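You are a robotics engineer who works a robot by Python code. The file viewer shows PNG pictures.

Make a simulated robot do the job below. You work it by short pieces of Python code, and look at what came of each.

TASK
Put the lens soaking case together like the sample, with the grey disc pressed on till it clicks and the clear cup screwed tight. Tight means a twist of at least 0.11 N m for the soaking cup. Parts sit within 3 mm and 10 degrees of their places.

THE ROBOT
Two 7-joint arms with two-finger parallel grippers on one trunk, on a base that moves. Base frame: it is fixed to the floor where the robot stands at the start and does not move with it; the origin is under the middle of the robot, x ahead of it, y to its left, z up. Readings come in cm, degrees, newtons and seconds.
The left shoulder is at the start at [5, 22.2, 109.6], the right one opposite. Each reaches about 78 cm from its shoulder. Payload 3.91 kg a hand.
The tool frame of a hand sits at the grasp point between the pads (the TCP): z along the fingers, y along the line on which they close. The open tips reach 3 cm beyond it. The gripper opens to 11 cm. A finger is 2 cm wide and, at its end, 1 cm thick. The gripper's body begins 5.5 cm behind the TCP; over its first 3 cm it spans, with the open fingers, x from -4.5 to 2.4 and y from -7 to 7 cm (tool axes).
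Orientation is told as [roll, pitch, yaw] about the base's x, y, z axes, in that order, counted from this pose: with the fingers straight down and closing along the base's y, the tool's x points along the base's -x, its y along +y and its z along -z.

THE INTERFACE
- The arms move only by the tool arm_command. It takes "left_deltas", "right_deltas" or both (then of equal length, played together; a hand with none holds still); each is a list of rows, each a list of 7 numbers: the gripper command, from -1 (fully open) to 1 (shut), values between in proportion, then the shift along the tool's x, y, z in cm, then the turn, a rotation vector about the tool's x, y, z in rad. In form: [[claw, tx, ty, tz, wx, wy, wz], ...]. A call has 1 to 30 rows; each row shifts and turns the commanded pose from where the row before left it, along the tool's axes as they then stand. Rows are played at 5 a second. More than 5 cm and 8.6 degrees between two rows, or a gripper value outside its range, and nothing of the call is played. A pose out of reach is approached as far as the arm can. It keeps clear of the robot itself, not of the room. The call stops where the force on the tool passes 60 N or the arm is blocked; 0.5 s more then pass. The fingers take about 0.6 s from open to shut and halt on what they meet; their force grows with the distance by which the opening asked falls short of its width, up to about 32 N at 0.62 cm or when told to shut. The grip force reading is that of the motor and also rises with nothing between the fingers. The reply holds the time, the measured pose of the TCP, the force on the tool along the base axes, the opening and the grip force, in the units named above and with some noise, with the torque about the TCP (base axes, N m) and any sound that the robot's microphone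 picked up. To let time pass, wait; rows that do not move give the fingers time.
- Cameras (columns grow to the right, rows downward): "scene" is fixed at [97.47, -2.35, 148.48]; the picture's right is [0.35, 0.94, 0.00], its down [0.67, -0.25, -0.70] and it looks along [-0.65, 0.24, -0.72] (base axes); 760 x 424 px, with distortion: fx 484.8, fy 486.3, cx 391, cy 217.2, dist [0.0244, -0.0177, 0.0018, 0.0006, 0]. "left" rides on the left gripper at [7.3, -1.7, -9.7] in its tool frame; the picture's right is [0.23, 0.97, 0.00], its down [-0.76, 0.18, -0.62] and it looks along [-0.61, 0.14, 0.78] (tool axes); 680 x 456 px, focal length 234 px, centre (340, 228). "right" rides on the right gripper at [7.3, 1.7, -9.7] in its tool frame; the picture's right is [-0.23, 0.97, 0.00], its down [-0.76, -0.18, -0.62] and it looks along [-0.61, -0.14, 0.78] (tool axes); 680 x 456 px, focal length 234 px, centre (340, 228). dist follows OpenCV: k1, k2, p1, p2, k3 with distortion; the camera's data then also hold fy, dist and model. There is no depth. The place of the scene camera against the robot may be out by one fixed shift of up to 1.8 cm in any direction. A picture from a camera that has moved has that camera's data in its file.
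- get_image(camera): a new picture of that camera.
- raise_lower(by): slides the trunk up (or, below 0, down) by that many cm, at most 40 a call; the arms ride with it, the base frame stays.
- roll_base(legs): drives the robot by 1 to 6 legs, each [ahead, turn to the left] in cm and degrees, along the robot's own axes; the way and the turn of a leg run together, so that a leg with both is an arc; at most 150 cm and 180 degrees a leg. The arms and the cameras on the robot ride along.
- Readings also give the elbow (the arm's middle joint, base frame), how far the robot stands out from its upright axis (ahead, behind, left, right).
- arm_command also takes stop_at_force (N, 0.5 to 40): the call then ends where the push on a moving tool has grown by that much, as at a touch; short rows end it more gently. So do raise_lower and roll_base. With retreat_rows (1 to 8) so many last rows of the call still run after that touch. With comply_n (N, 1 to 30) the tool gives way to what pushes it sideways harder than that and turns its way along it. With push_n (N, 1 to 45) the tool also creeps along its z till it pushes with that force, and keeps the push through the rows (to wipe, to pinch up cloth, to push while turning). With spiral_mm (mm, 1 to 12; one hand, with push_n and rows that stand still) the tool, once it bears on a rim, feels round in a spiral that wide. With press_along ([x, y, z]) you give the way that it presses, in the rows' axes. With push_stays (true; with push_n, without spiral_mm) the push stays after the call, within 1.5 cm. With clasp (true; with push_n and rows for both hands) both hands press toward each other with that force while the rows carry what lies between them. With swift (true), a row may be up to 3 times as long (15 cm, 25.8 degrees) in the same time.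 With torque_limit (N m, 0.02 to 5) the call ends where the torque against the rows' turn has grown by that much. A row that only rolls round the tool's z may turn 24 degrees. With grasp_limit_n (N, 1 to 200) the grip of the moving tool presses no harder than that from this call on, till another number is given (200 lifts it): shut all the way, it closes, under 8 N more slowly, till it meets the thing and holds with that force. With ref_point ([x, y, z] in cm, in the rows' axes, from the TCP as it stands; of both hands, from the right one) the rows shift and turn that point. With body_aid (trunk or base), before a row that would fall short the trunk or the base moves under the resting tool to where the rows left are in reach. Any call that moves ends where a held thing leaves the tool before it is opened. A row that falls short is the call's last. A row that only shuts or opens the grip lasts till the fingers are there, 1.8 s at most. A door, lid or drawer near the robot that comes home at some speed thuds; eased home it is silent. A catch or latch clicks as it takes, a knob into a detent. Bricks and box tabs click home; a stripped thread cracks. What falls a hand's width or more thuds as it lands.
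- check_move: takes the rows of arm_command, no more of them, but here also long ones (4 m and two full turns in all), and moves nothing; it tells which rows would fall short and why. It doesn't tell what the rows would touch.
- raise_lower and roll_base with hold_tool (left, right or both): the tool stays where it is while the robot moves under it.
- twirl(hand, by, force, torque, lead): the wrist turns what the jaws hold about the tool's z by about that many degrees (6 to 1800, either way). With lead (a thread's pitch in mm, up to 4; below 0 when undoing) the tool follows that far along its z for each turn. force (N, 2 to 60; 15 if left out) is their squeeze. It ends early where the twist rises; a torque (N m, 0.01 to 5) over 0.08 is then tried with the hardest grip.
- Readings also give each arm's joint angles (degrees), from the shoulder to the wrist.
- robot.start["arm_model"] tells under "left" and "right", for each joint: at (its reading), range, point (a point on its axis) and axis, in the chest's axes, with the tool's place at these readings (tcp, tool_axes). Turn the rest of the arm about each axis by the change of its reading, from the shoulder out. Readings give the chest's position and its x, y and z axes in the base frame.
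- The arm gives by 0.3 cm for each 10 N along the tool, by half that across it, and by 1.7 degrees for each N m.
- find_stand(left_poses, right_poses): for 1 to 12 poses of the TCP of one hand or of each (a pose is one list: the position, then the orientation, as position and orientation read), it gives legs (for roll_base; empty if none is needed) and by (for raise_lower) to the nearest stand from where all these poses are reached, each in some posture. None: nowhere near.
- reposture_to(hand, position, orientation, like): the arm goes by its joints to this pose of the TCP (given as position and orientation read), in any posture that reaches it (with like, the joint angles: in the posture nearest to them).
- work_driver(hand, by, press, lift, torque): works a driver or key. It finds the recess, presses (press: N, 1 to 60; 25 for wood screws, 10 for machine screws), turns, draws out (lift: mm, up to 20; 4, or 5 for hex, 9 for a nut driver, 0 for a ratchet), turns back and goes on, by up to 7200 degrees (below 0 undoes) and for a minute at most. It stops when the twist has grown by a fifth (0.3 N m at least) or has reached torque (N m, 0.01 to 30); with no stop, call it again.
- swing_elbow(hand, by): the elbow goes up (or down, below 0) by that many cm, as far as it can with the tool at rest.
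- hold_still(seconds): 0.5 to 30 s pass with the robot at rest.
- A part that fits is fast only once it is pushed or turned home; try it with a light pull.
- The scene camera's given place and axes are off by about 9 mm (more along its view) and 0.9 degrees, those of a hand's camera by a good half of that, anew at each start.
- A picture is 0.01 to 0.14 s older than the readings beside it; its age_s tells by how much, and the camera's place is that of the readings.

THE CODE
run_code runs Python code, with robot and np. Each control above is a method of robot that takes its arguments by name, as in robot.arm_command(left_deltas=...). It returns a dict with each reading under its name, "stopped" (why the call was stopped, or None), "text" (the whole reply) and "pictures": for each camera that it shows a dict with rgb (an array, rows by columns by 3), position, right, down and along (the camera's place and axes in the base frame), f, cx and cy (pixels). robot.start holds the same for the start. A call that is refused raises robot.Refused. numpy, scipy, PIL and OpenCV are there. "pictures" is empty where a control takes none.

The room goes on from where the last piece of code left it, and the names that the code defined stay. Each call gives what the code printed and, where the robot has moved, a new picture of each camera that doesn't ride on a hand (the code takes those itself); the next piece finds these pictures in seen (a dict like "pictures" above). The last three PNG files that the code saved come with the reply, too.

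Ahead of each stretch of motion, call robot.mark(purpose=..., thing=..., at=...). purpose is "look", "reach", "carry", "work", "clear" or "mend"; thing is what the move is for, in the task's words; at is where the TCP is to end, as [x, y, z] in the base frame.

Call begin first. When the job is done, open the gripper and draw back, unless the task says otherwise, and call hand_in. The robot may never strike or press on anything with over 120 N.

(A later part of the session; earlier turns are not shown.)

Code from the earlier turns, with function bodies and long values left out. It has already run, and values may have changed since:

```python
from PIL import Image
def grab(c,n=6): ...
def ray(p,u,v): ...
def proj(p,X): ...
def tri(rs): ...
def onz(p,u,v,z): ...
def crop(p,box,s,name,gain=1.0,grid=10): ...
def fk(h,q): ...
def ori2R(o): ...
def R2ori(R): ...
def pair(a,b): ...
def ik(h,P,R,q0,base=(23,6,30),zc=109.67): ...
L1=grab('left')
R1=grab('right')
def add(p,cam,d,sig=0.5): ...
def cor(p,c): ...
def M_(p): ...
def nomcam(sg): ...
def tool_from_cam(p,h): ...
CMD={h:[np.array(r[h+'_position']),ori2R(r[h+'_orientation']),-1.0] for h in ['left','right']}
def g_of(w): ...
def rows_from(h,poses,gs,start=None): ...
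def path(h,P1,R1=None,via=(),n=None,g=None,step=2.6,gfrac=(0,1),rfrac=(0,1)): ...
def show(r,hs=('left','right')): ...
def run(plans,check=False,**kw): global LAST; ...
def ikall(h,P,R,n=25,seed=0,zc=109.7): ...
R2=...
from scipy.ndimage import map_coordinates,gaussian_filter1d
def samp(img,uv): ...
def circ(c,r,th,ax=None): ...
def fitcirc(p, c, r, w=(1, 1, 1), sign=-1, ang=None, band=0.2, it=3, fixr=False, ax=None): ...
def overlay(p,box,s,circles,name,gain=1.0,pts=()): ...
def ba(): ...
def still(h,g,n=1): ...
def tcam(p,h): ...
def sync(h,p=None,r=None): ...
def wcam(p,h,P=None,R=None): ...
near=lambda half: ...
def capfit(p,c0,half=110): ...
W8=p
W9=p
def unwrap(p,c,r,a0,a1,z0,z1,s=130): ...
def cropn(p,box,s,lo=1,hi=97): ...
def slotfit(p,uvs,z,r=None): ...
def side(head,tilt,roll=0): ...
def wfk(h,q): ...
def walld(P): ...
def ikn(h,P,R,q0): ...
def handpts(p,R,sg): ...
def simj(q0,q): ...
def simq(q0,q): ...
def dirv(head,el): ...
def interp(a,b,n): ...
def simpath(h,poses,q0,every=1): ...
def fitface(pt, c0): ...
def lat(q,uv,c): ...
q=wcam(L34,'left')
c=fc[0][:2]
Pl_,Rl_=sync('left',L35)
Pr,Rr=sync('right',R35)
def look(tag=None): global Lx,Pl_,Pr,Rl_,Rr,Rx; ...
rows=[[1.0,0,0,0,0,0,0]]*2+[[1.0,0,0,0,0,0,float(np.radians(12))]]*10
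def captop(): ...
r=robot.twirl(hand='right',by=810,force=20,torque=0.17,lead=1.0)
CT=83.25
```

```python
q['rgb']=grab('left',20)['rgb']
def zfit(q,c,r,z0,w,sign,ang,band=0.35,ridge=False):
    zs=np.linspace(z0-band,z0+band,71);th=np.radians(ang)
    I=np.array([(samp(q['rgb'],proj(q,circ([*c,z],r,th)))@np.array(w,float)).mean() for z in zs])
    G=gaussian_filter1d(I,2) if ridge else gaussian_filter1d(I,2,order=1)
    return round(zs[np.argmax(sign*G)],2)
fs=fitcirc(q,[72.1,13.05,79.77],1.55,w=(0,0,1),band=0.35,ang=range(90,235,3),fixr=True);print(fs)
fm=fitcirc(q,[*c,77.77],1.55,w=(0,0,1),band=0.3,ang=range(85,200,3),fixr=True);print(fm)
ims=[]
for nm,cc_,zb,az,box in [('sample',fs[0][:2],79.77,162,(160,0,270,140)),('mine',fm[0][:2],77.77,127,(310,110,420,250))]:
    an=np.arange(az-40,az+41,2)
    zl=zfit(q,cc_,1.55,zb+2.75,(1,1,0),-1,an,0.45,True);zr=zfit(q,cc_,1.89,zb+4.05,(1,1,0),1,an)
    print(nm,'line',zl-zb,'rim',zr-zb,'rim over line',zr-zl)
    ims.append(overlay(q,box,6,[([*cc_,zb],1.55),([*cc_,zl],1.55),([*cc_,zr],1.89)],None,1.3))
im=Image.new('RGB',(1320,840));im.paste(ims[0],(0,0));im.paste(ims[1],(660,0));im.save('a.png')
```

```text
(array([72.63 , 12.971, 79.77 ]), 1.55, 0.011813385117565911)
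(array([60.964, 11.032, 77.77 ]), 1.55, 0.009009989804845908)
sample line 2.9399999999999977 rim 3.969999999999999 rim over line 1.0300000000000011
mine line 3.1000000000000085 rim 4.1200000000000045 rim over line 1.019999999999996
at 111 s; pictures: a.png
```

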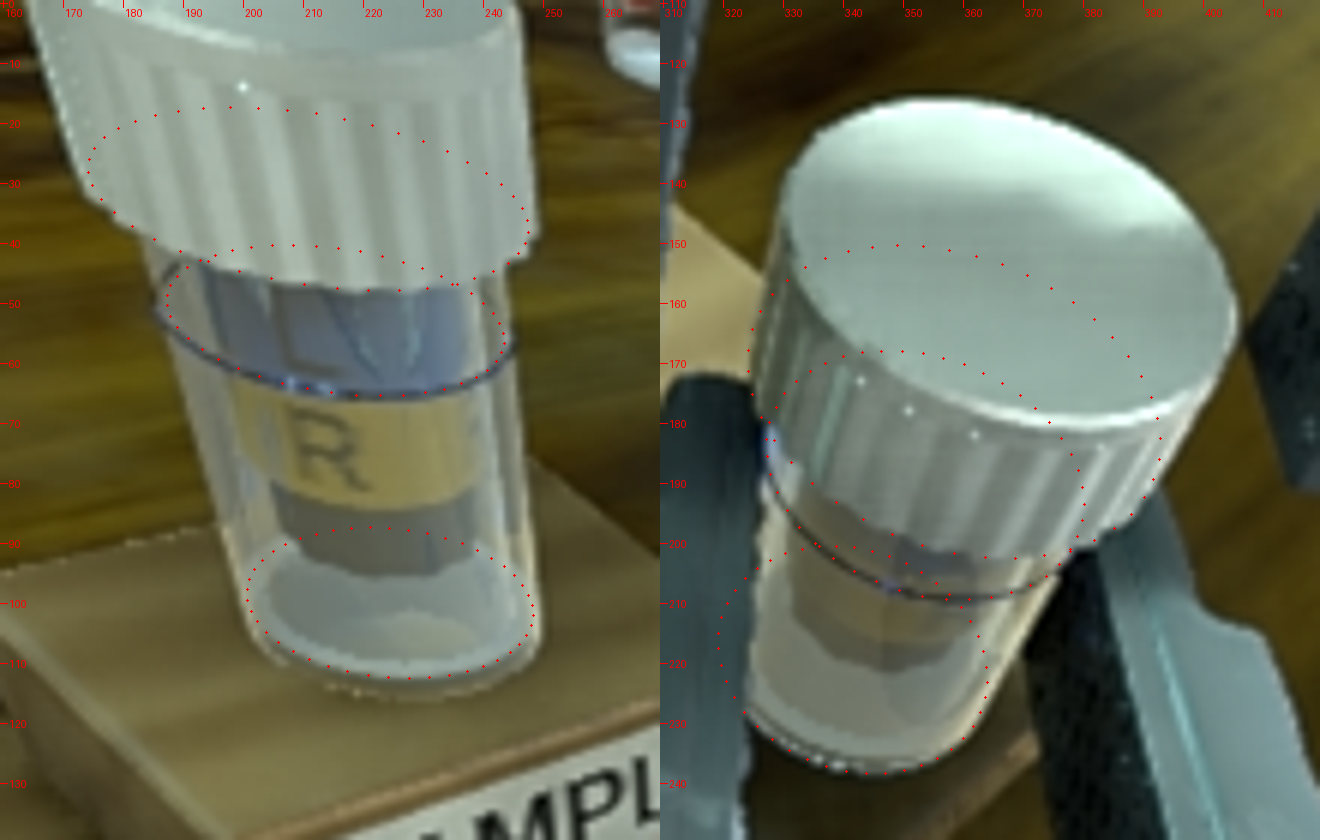

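```python
CMD['right'][2]=g_of(5.6);CMD['left'][2]=1.0
PLe=Pl_-10*Rl_[:,2]+[0,0,1];PRe=Pr+[-1,-2,14]
robot.mark(purpose='clear',thing='lens soaking case',at=[float(x) for x in PLe])
r=run({'left':still('left',g_of(5.2))})
pl=path('left',PLe,Rl_,via=[Pl_-5*Rl_[:,2]],n=8);pr=path('right',PRe,Rr,via=[Pr+[0,0,9],Pr+[0,0,12]],n=8)
c_=run({'left':pl,'right':pr},check=True)
if 'every row' in c_['text'] and r['left_gripper_width']>4.5:
    r=run({'left':pl,'right':pr})
Lf=grab('left',15);Rf=grab('right',10)
crop(Lf,(150,20,450,230),4.5,'a.png',1.25,50);crop(Rf,(0,0,680,330),2,'b.png',1.2,50)
crop(grab('scene'),(350,280,600,424),5,'c.png',1.2,50)
```

```text
t 111.2 stopped: None
  left [59.61, 12.43, 80.2] [0.1, 72.5, 136.3] F [0.6, -0.3, -0.4] M [0.05, 0.0, -0.02] w 5.16 0.1 
    q [17.3, 18.4, -58.2, 107.7, -132.8, 30.2, -23.1] el [21.83, 39.48, 82.55]
  >> left_mean force: [-0.1, 0.27, 0.0]
  >> right_mean force: [0.11, 0.19, -0.06]
  >> left joints allow a turn about the tool's z of: [200.0, -70.0]
every row is in reach
t 113.2 stopped: None
  left [52.68, 18.96, 84.35] [0.2, 72.7, 136.3] F [-0.1, 0.1, -0.4] M [0.01, 0.0, 0.05] w 5.16 0.2 
    q [13.1, 37.6, -52.0, 126.8, -125.2, 31.0, -21.6] el [15.01, 45.98, 86.15]
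  right [60.03, 9.19, 98.74] [0.1, -0.6, -36.2] F [-0.8, 0.7, -0.4] M [-0.03, 0.01, 0.03] w 5.58 0.1 
    q [93.6, 46.5, -75.9, 126.5, -78.3, 102.3, -33.1] el [68.18, -18.13, 111.39]
  >> left joints allow a turn about the tool's z of: [200.0, -170.0]
  >> right joints allow a turn about the tool's z of: [210.0, -140.0]
at 113 s; pictures: scene, a.png, b.png, c.png
```

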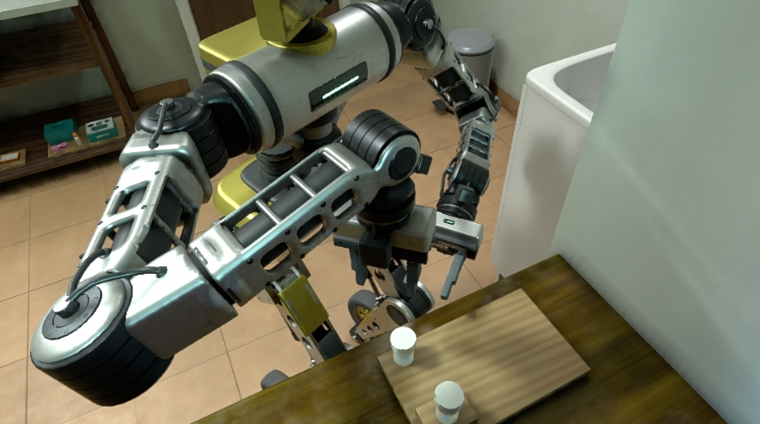

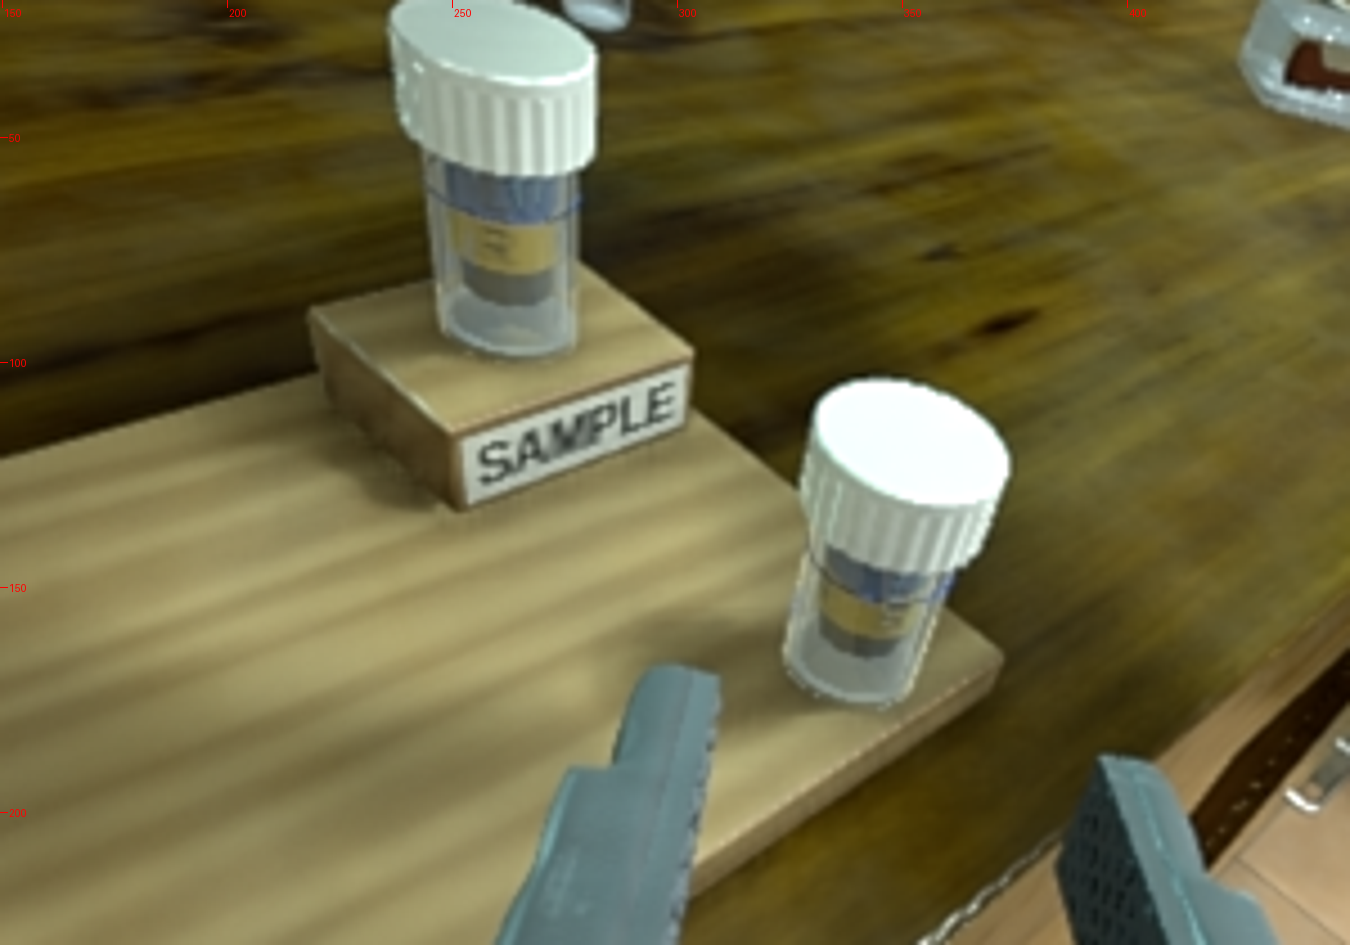

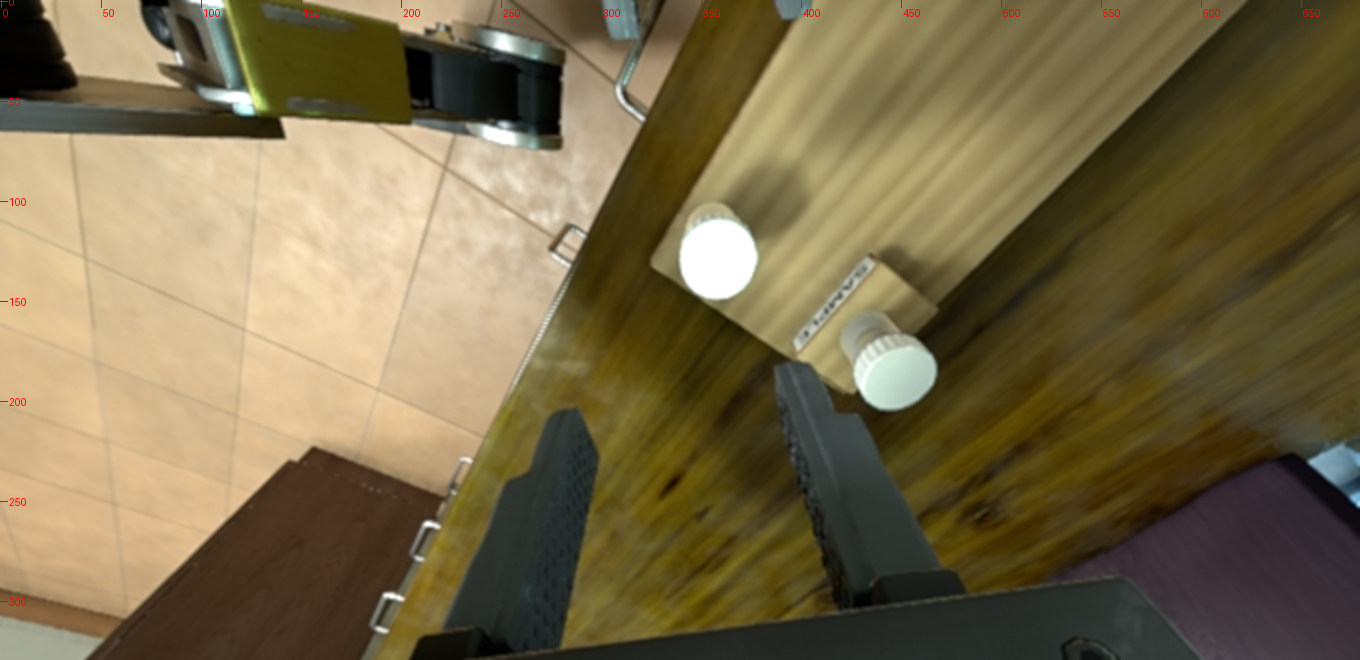

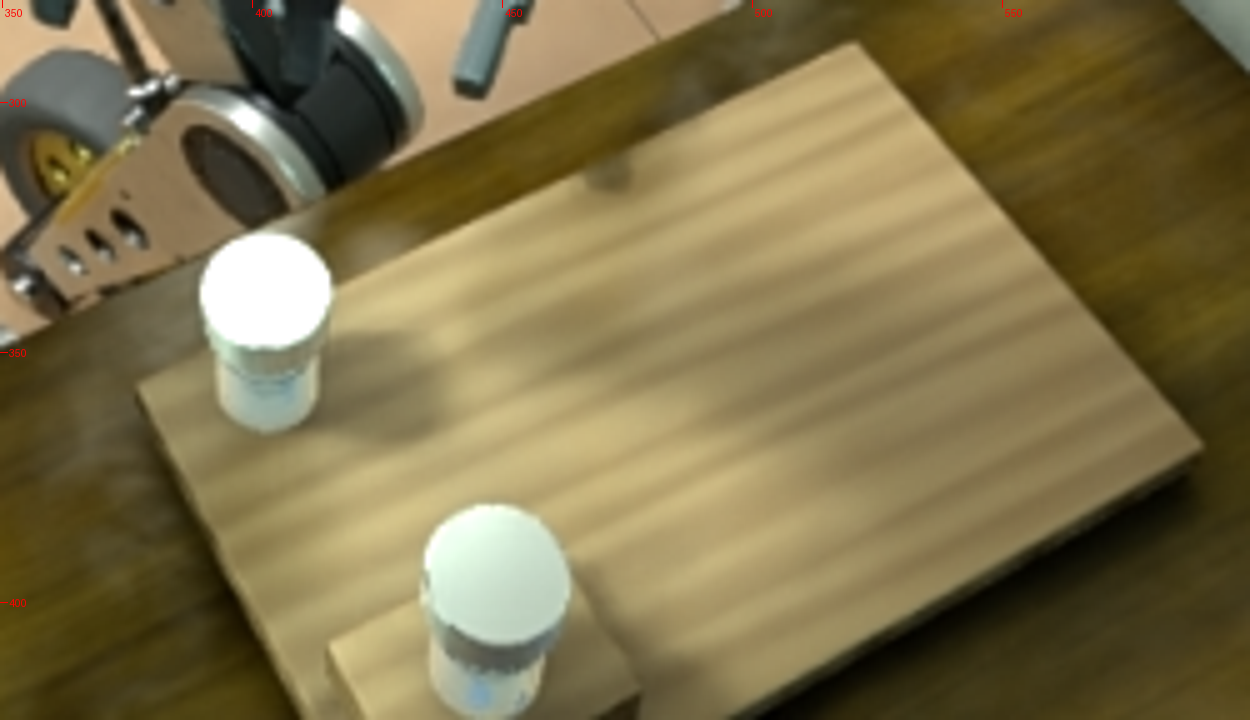

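Request:
hand_in()

```text
Handed in.
```

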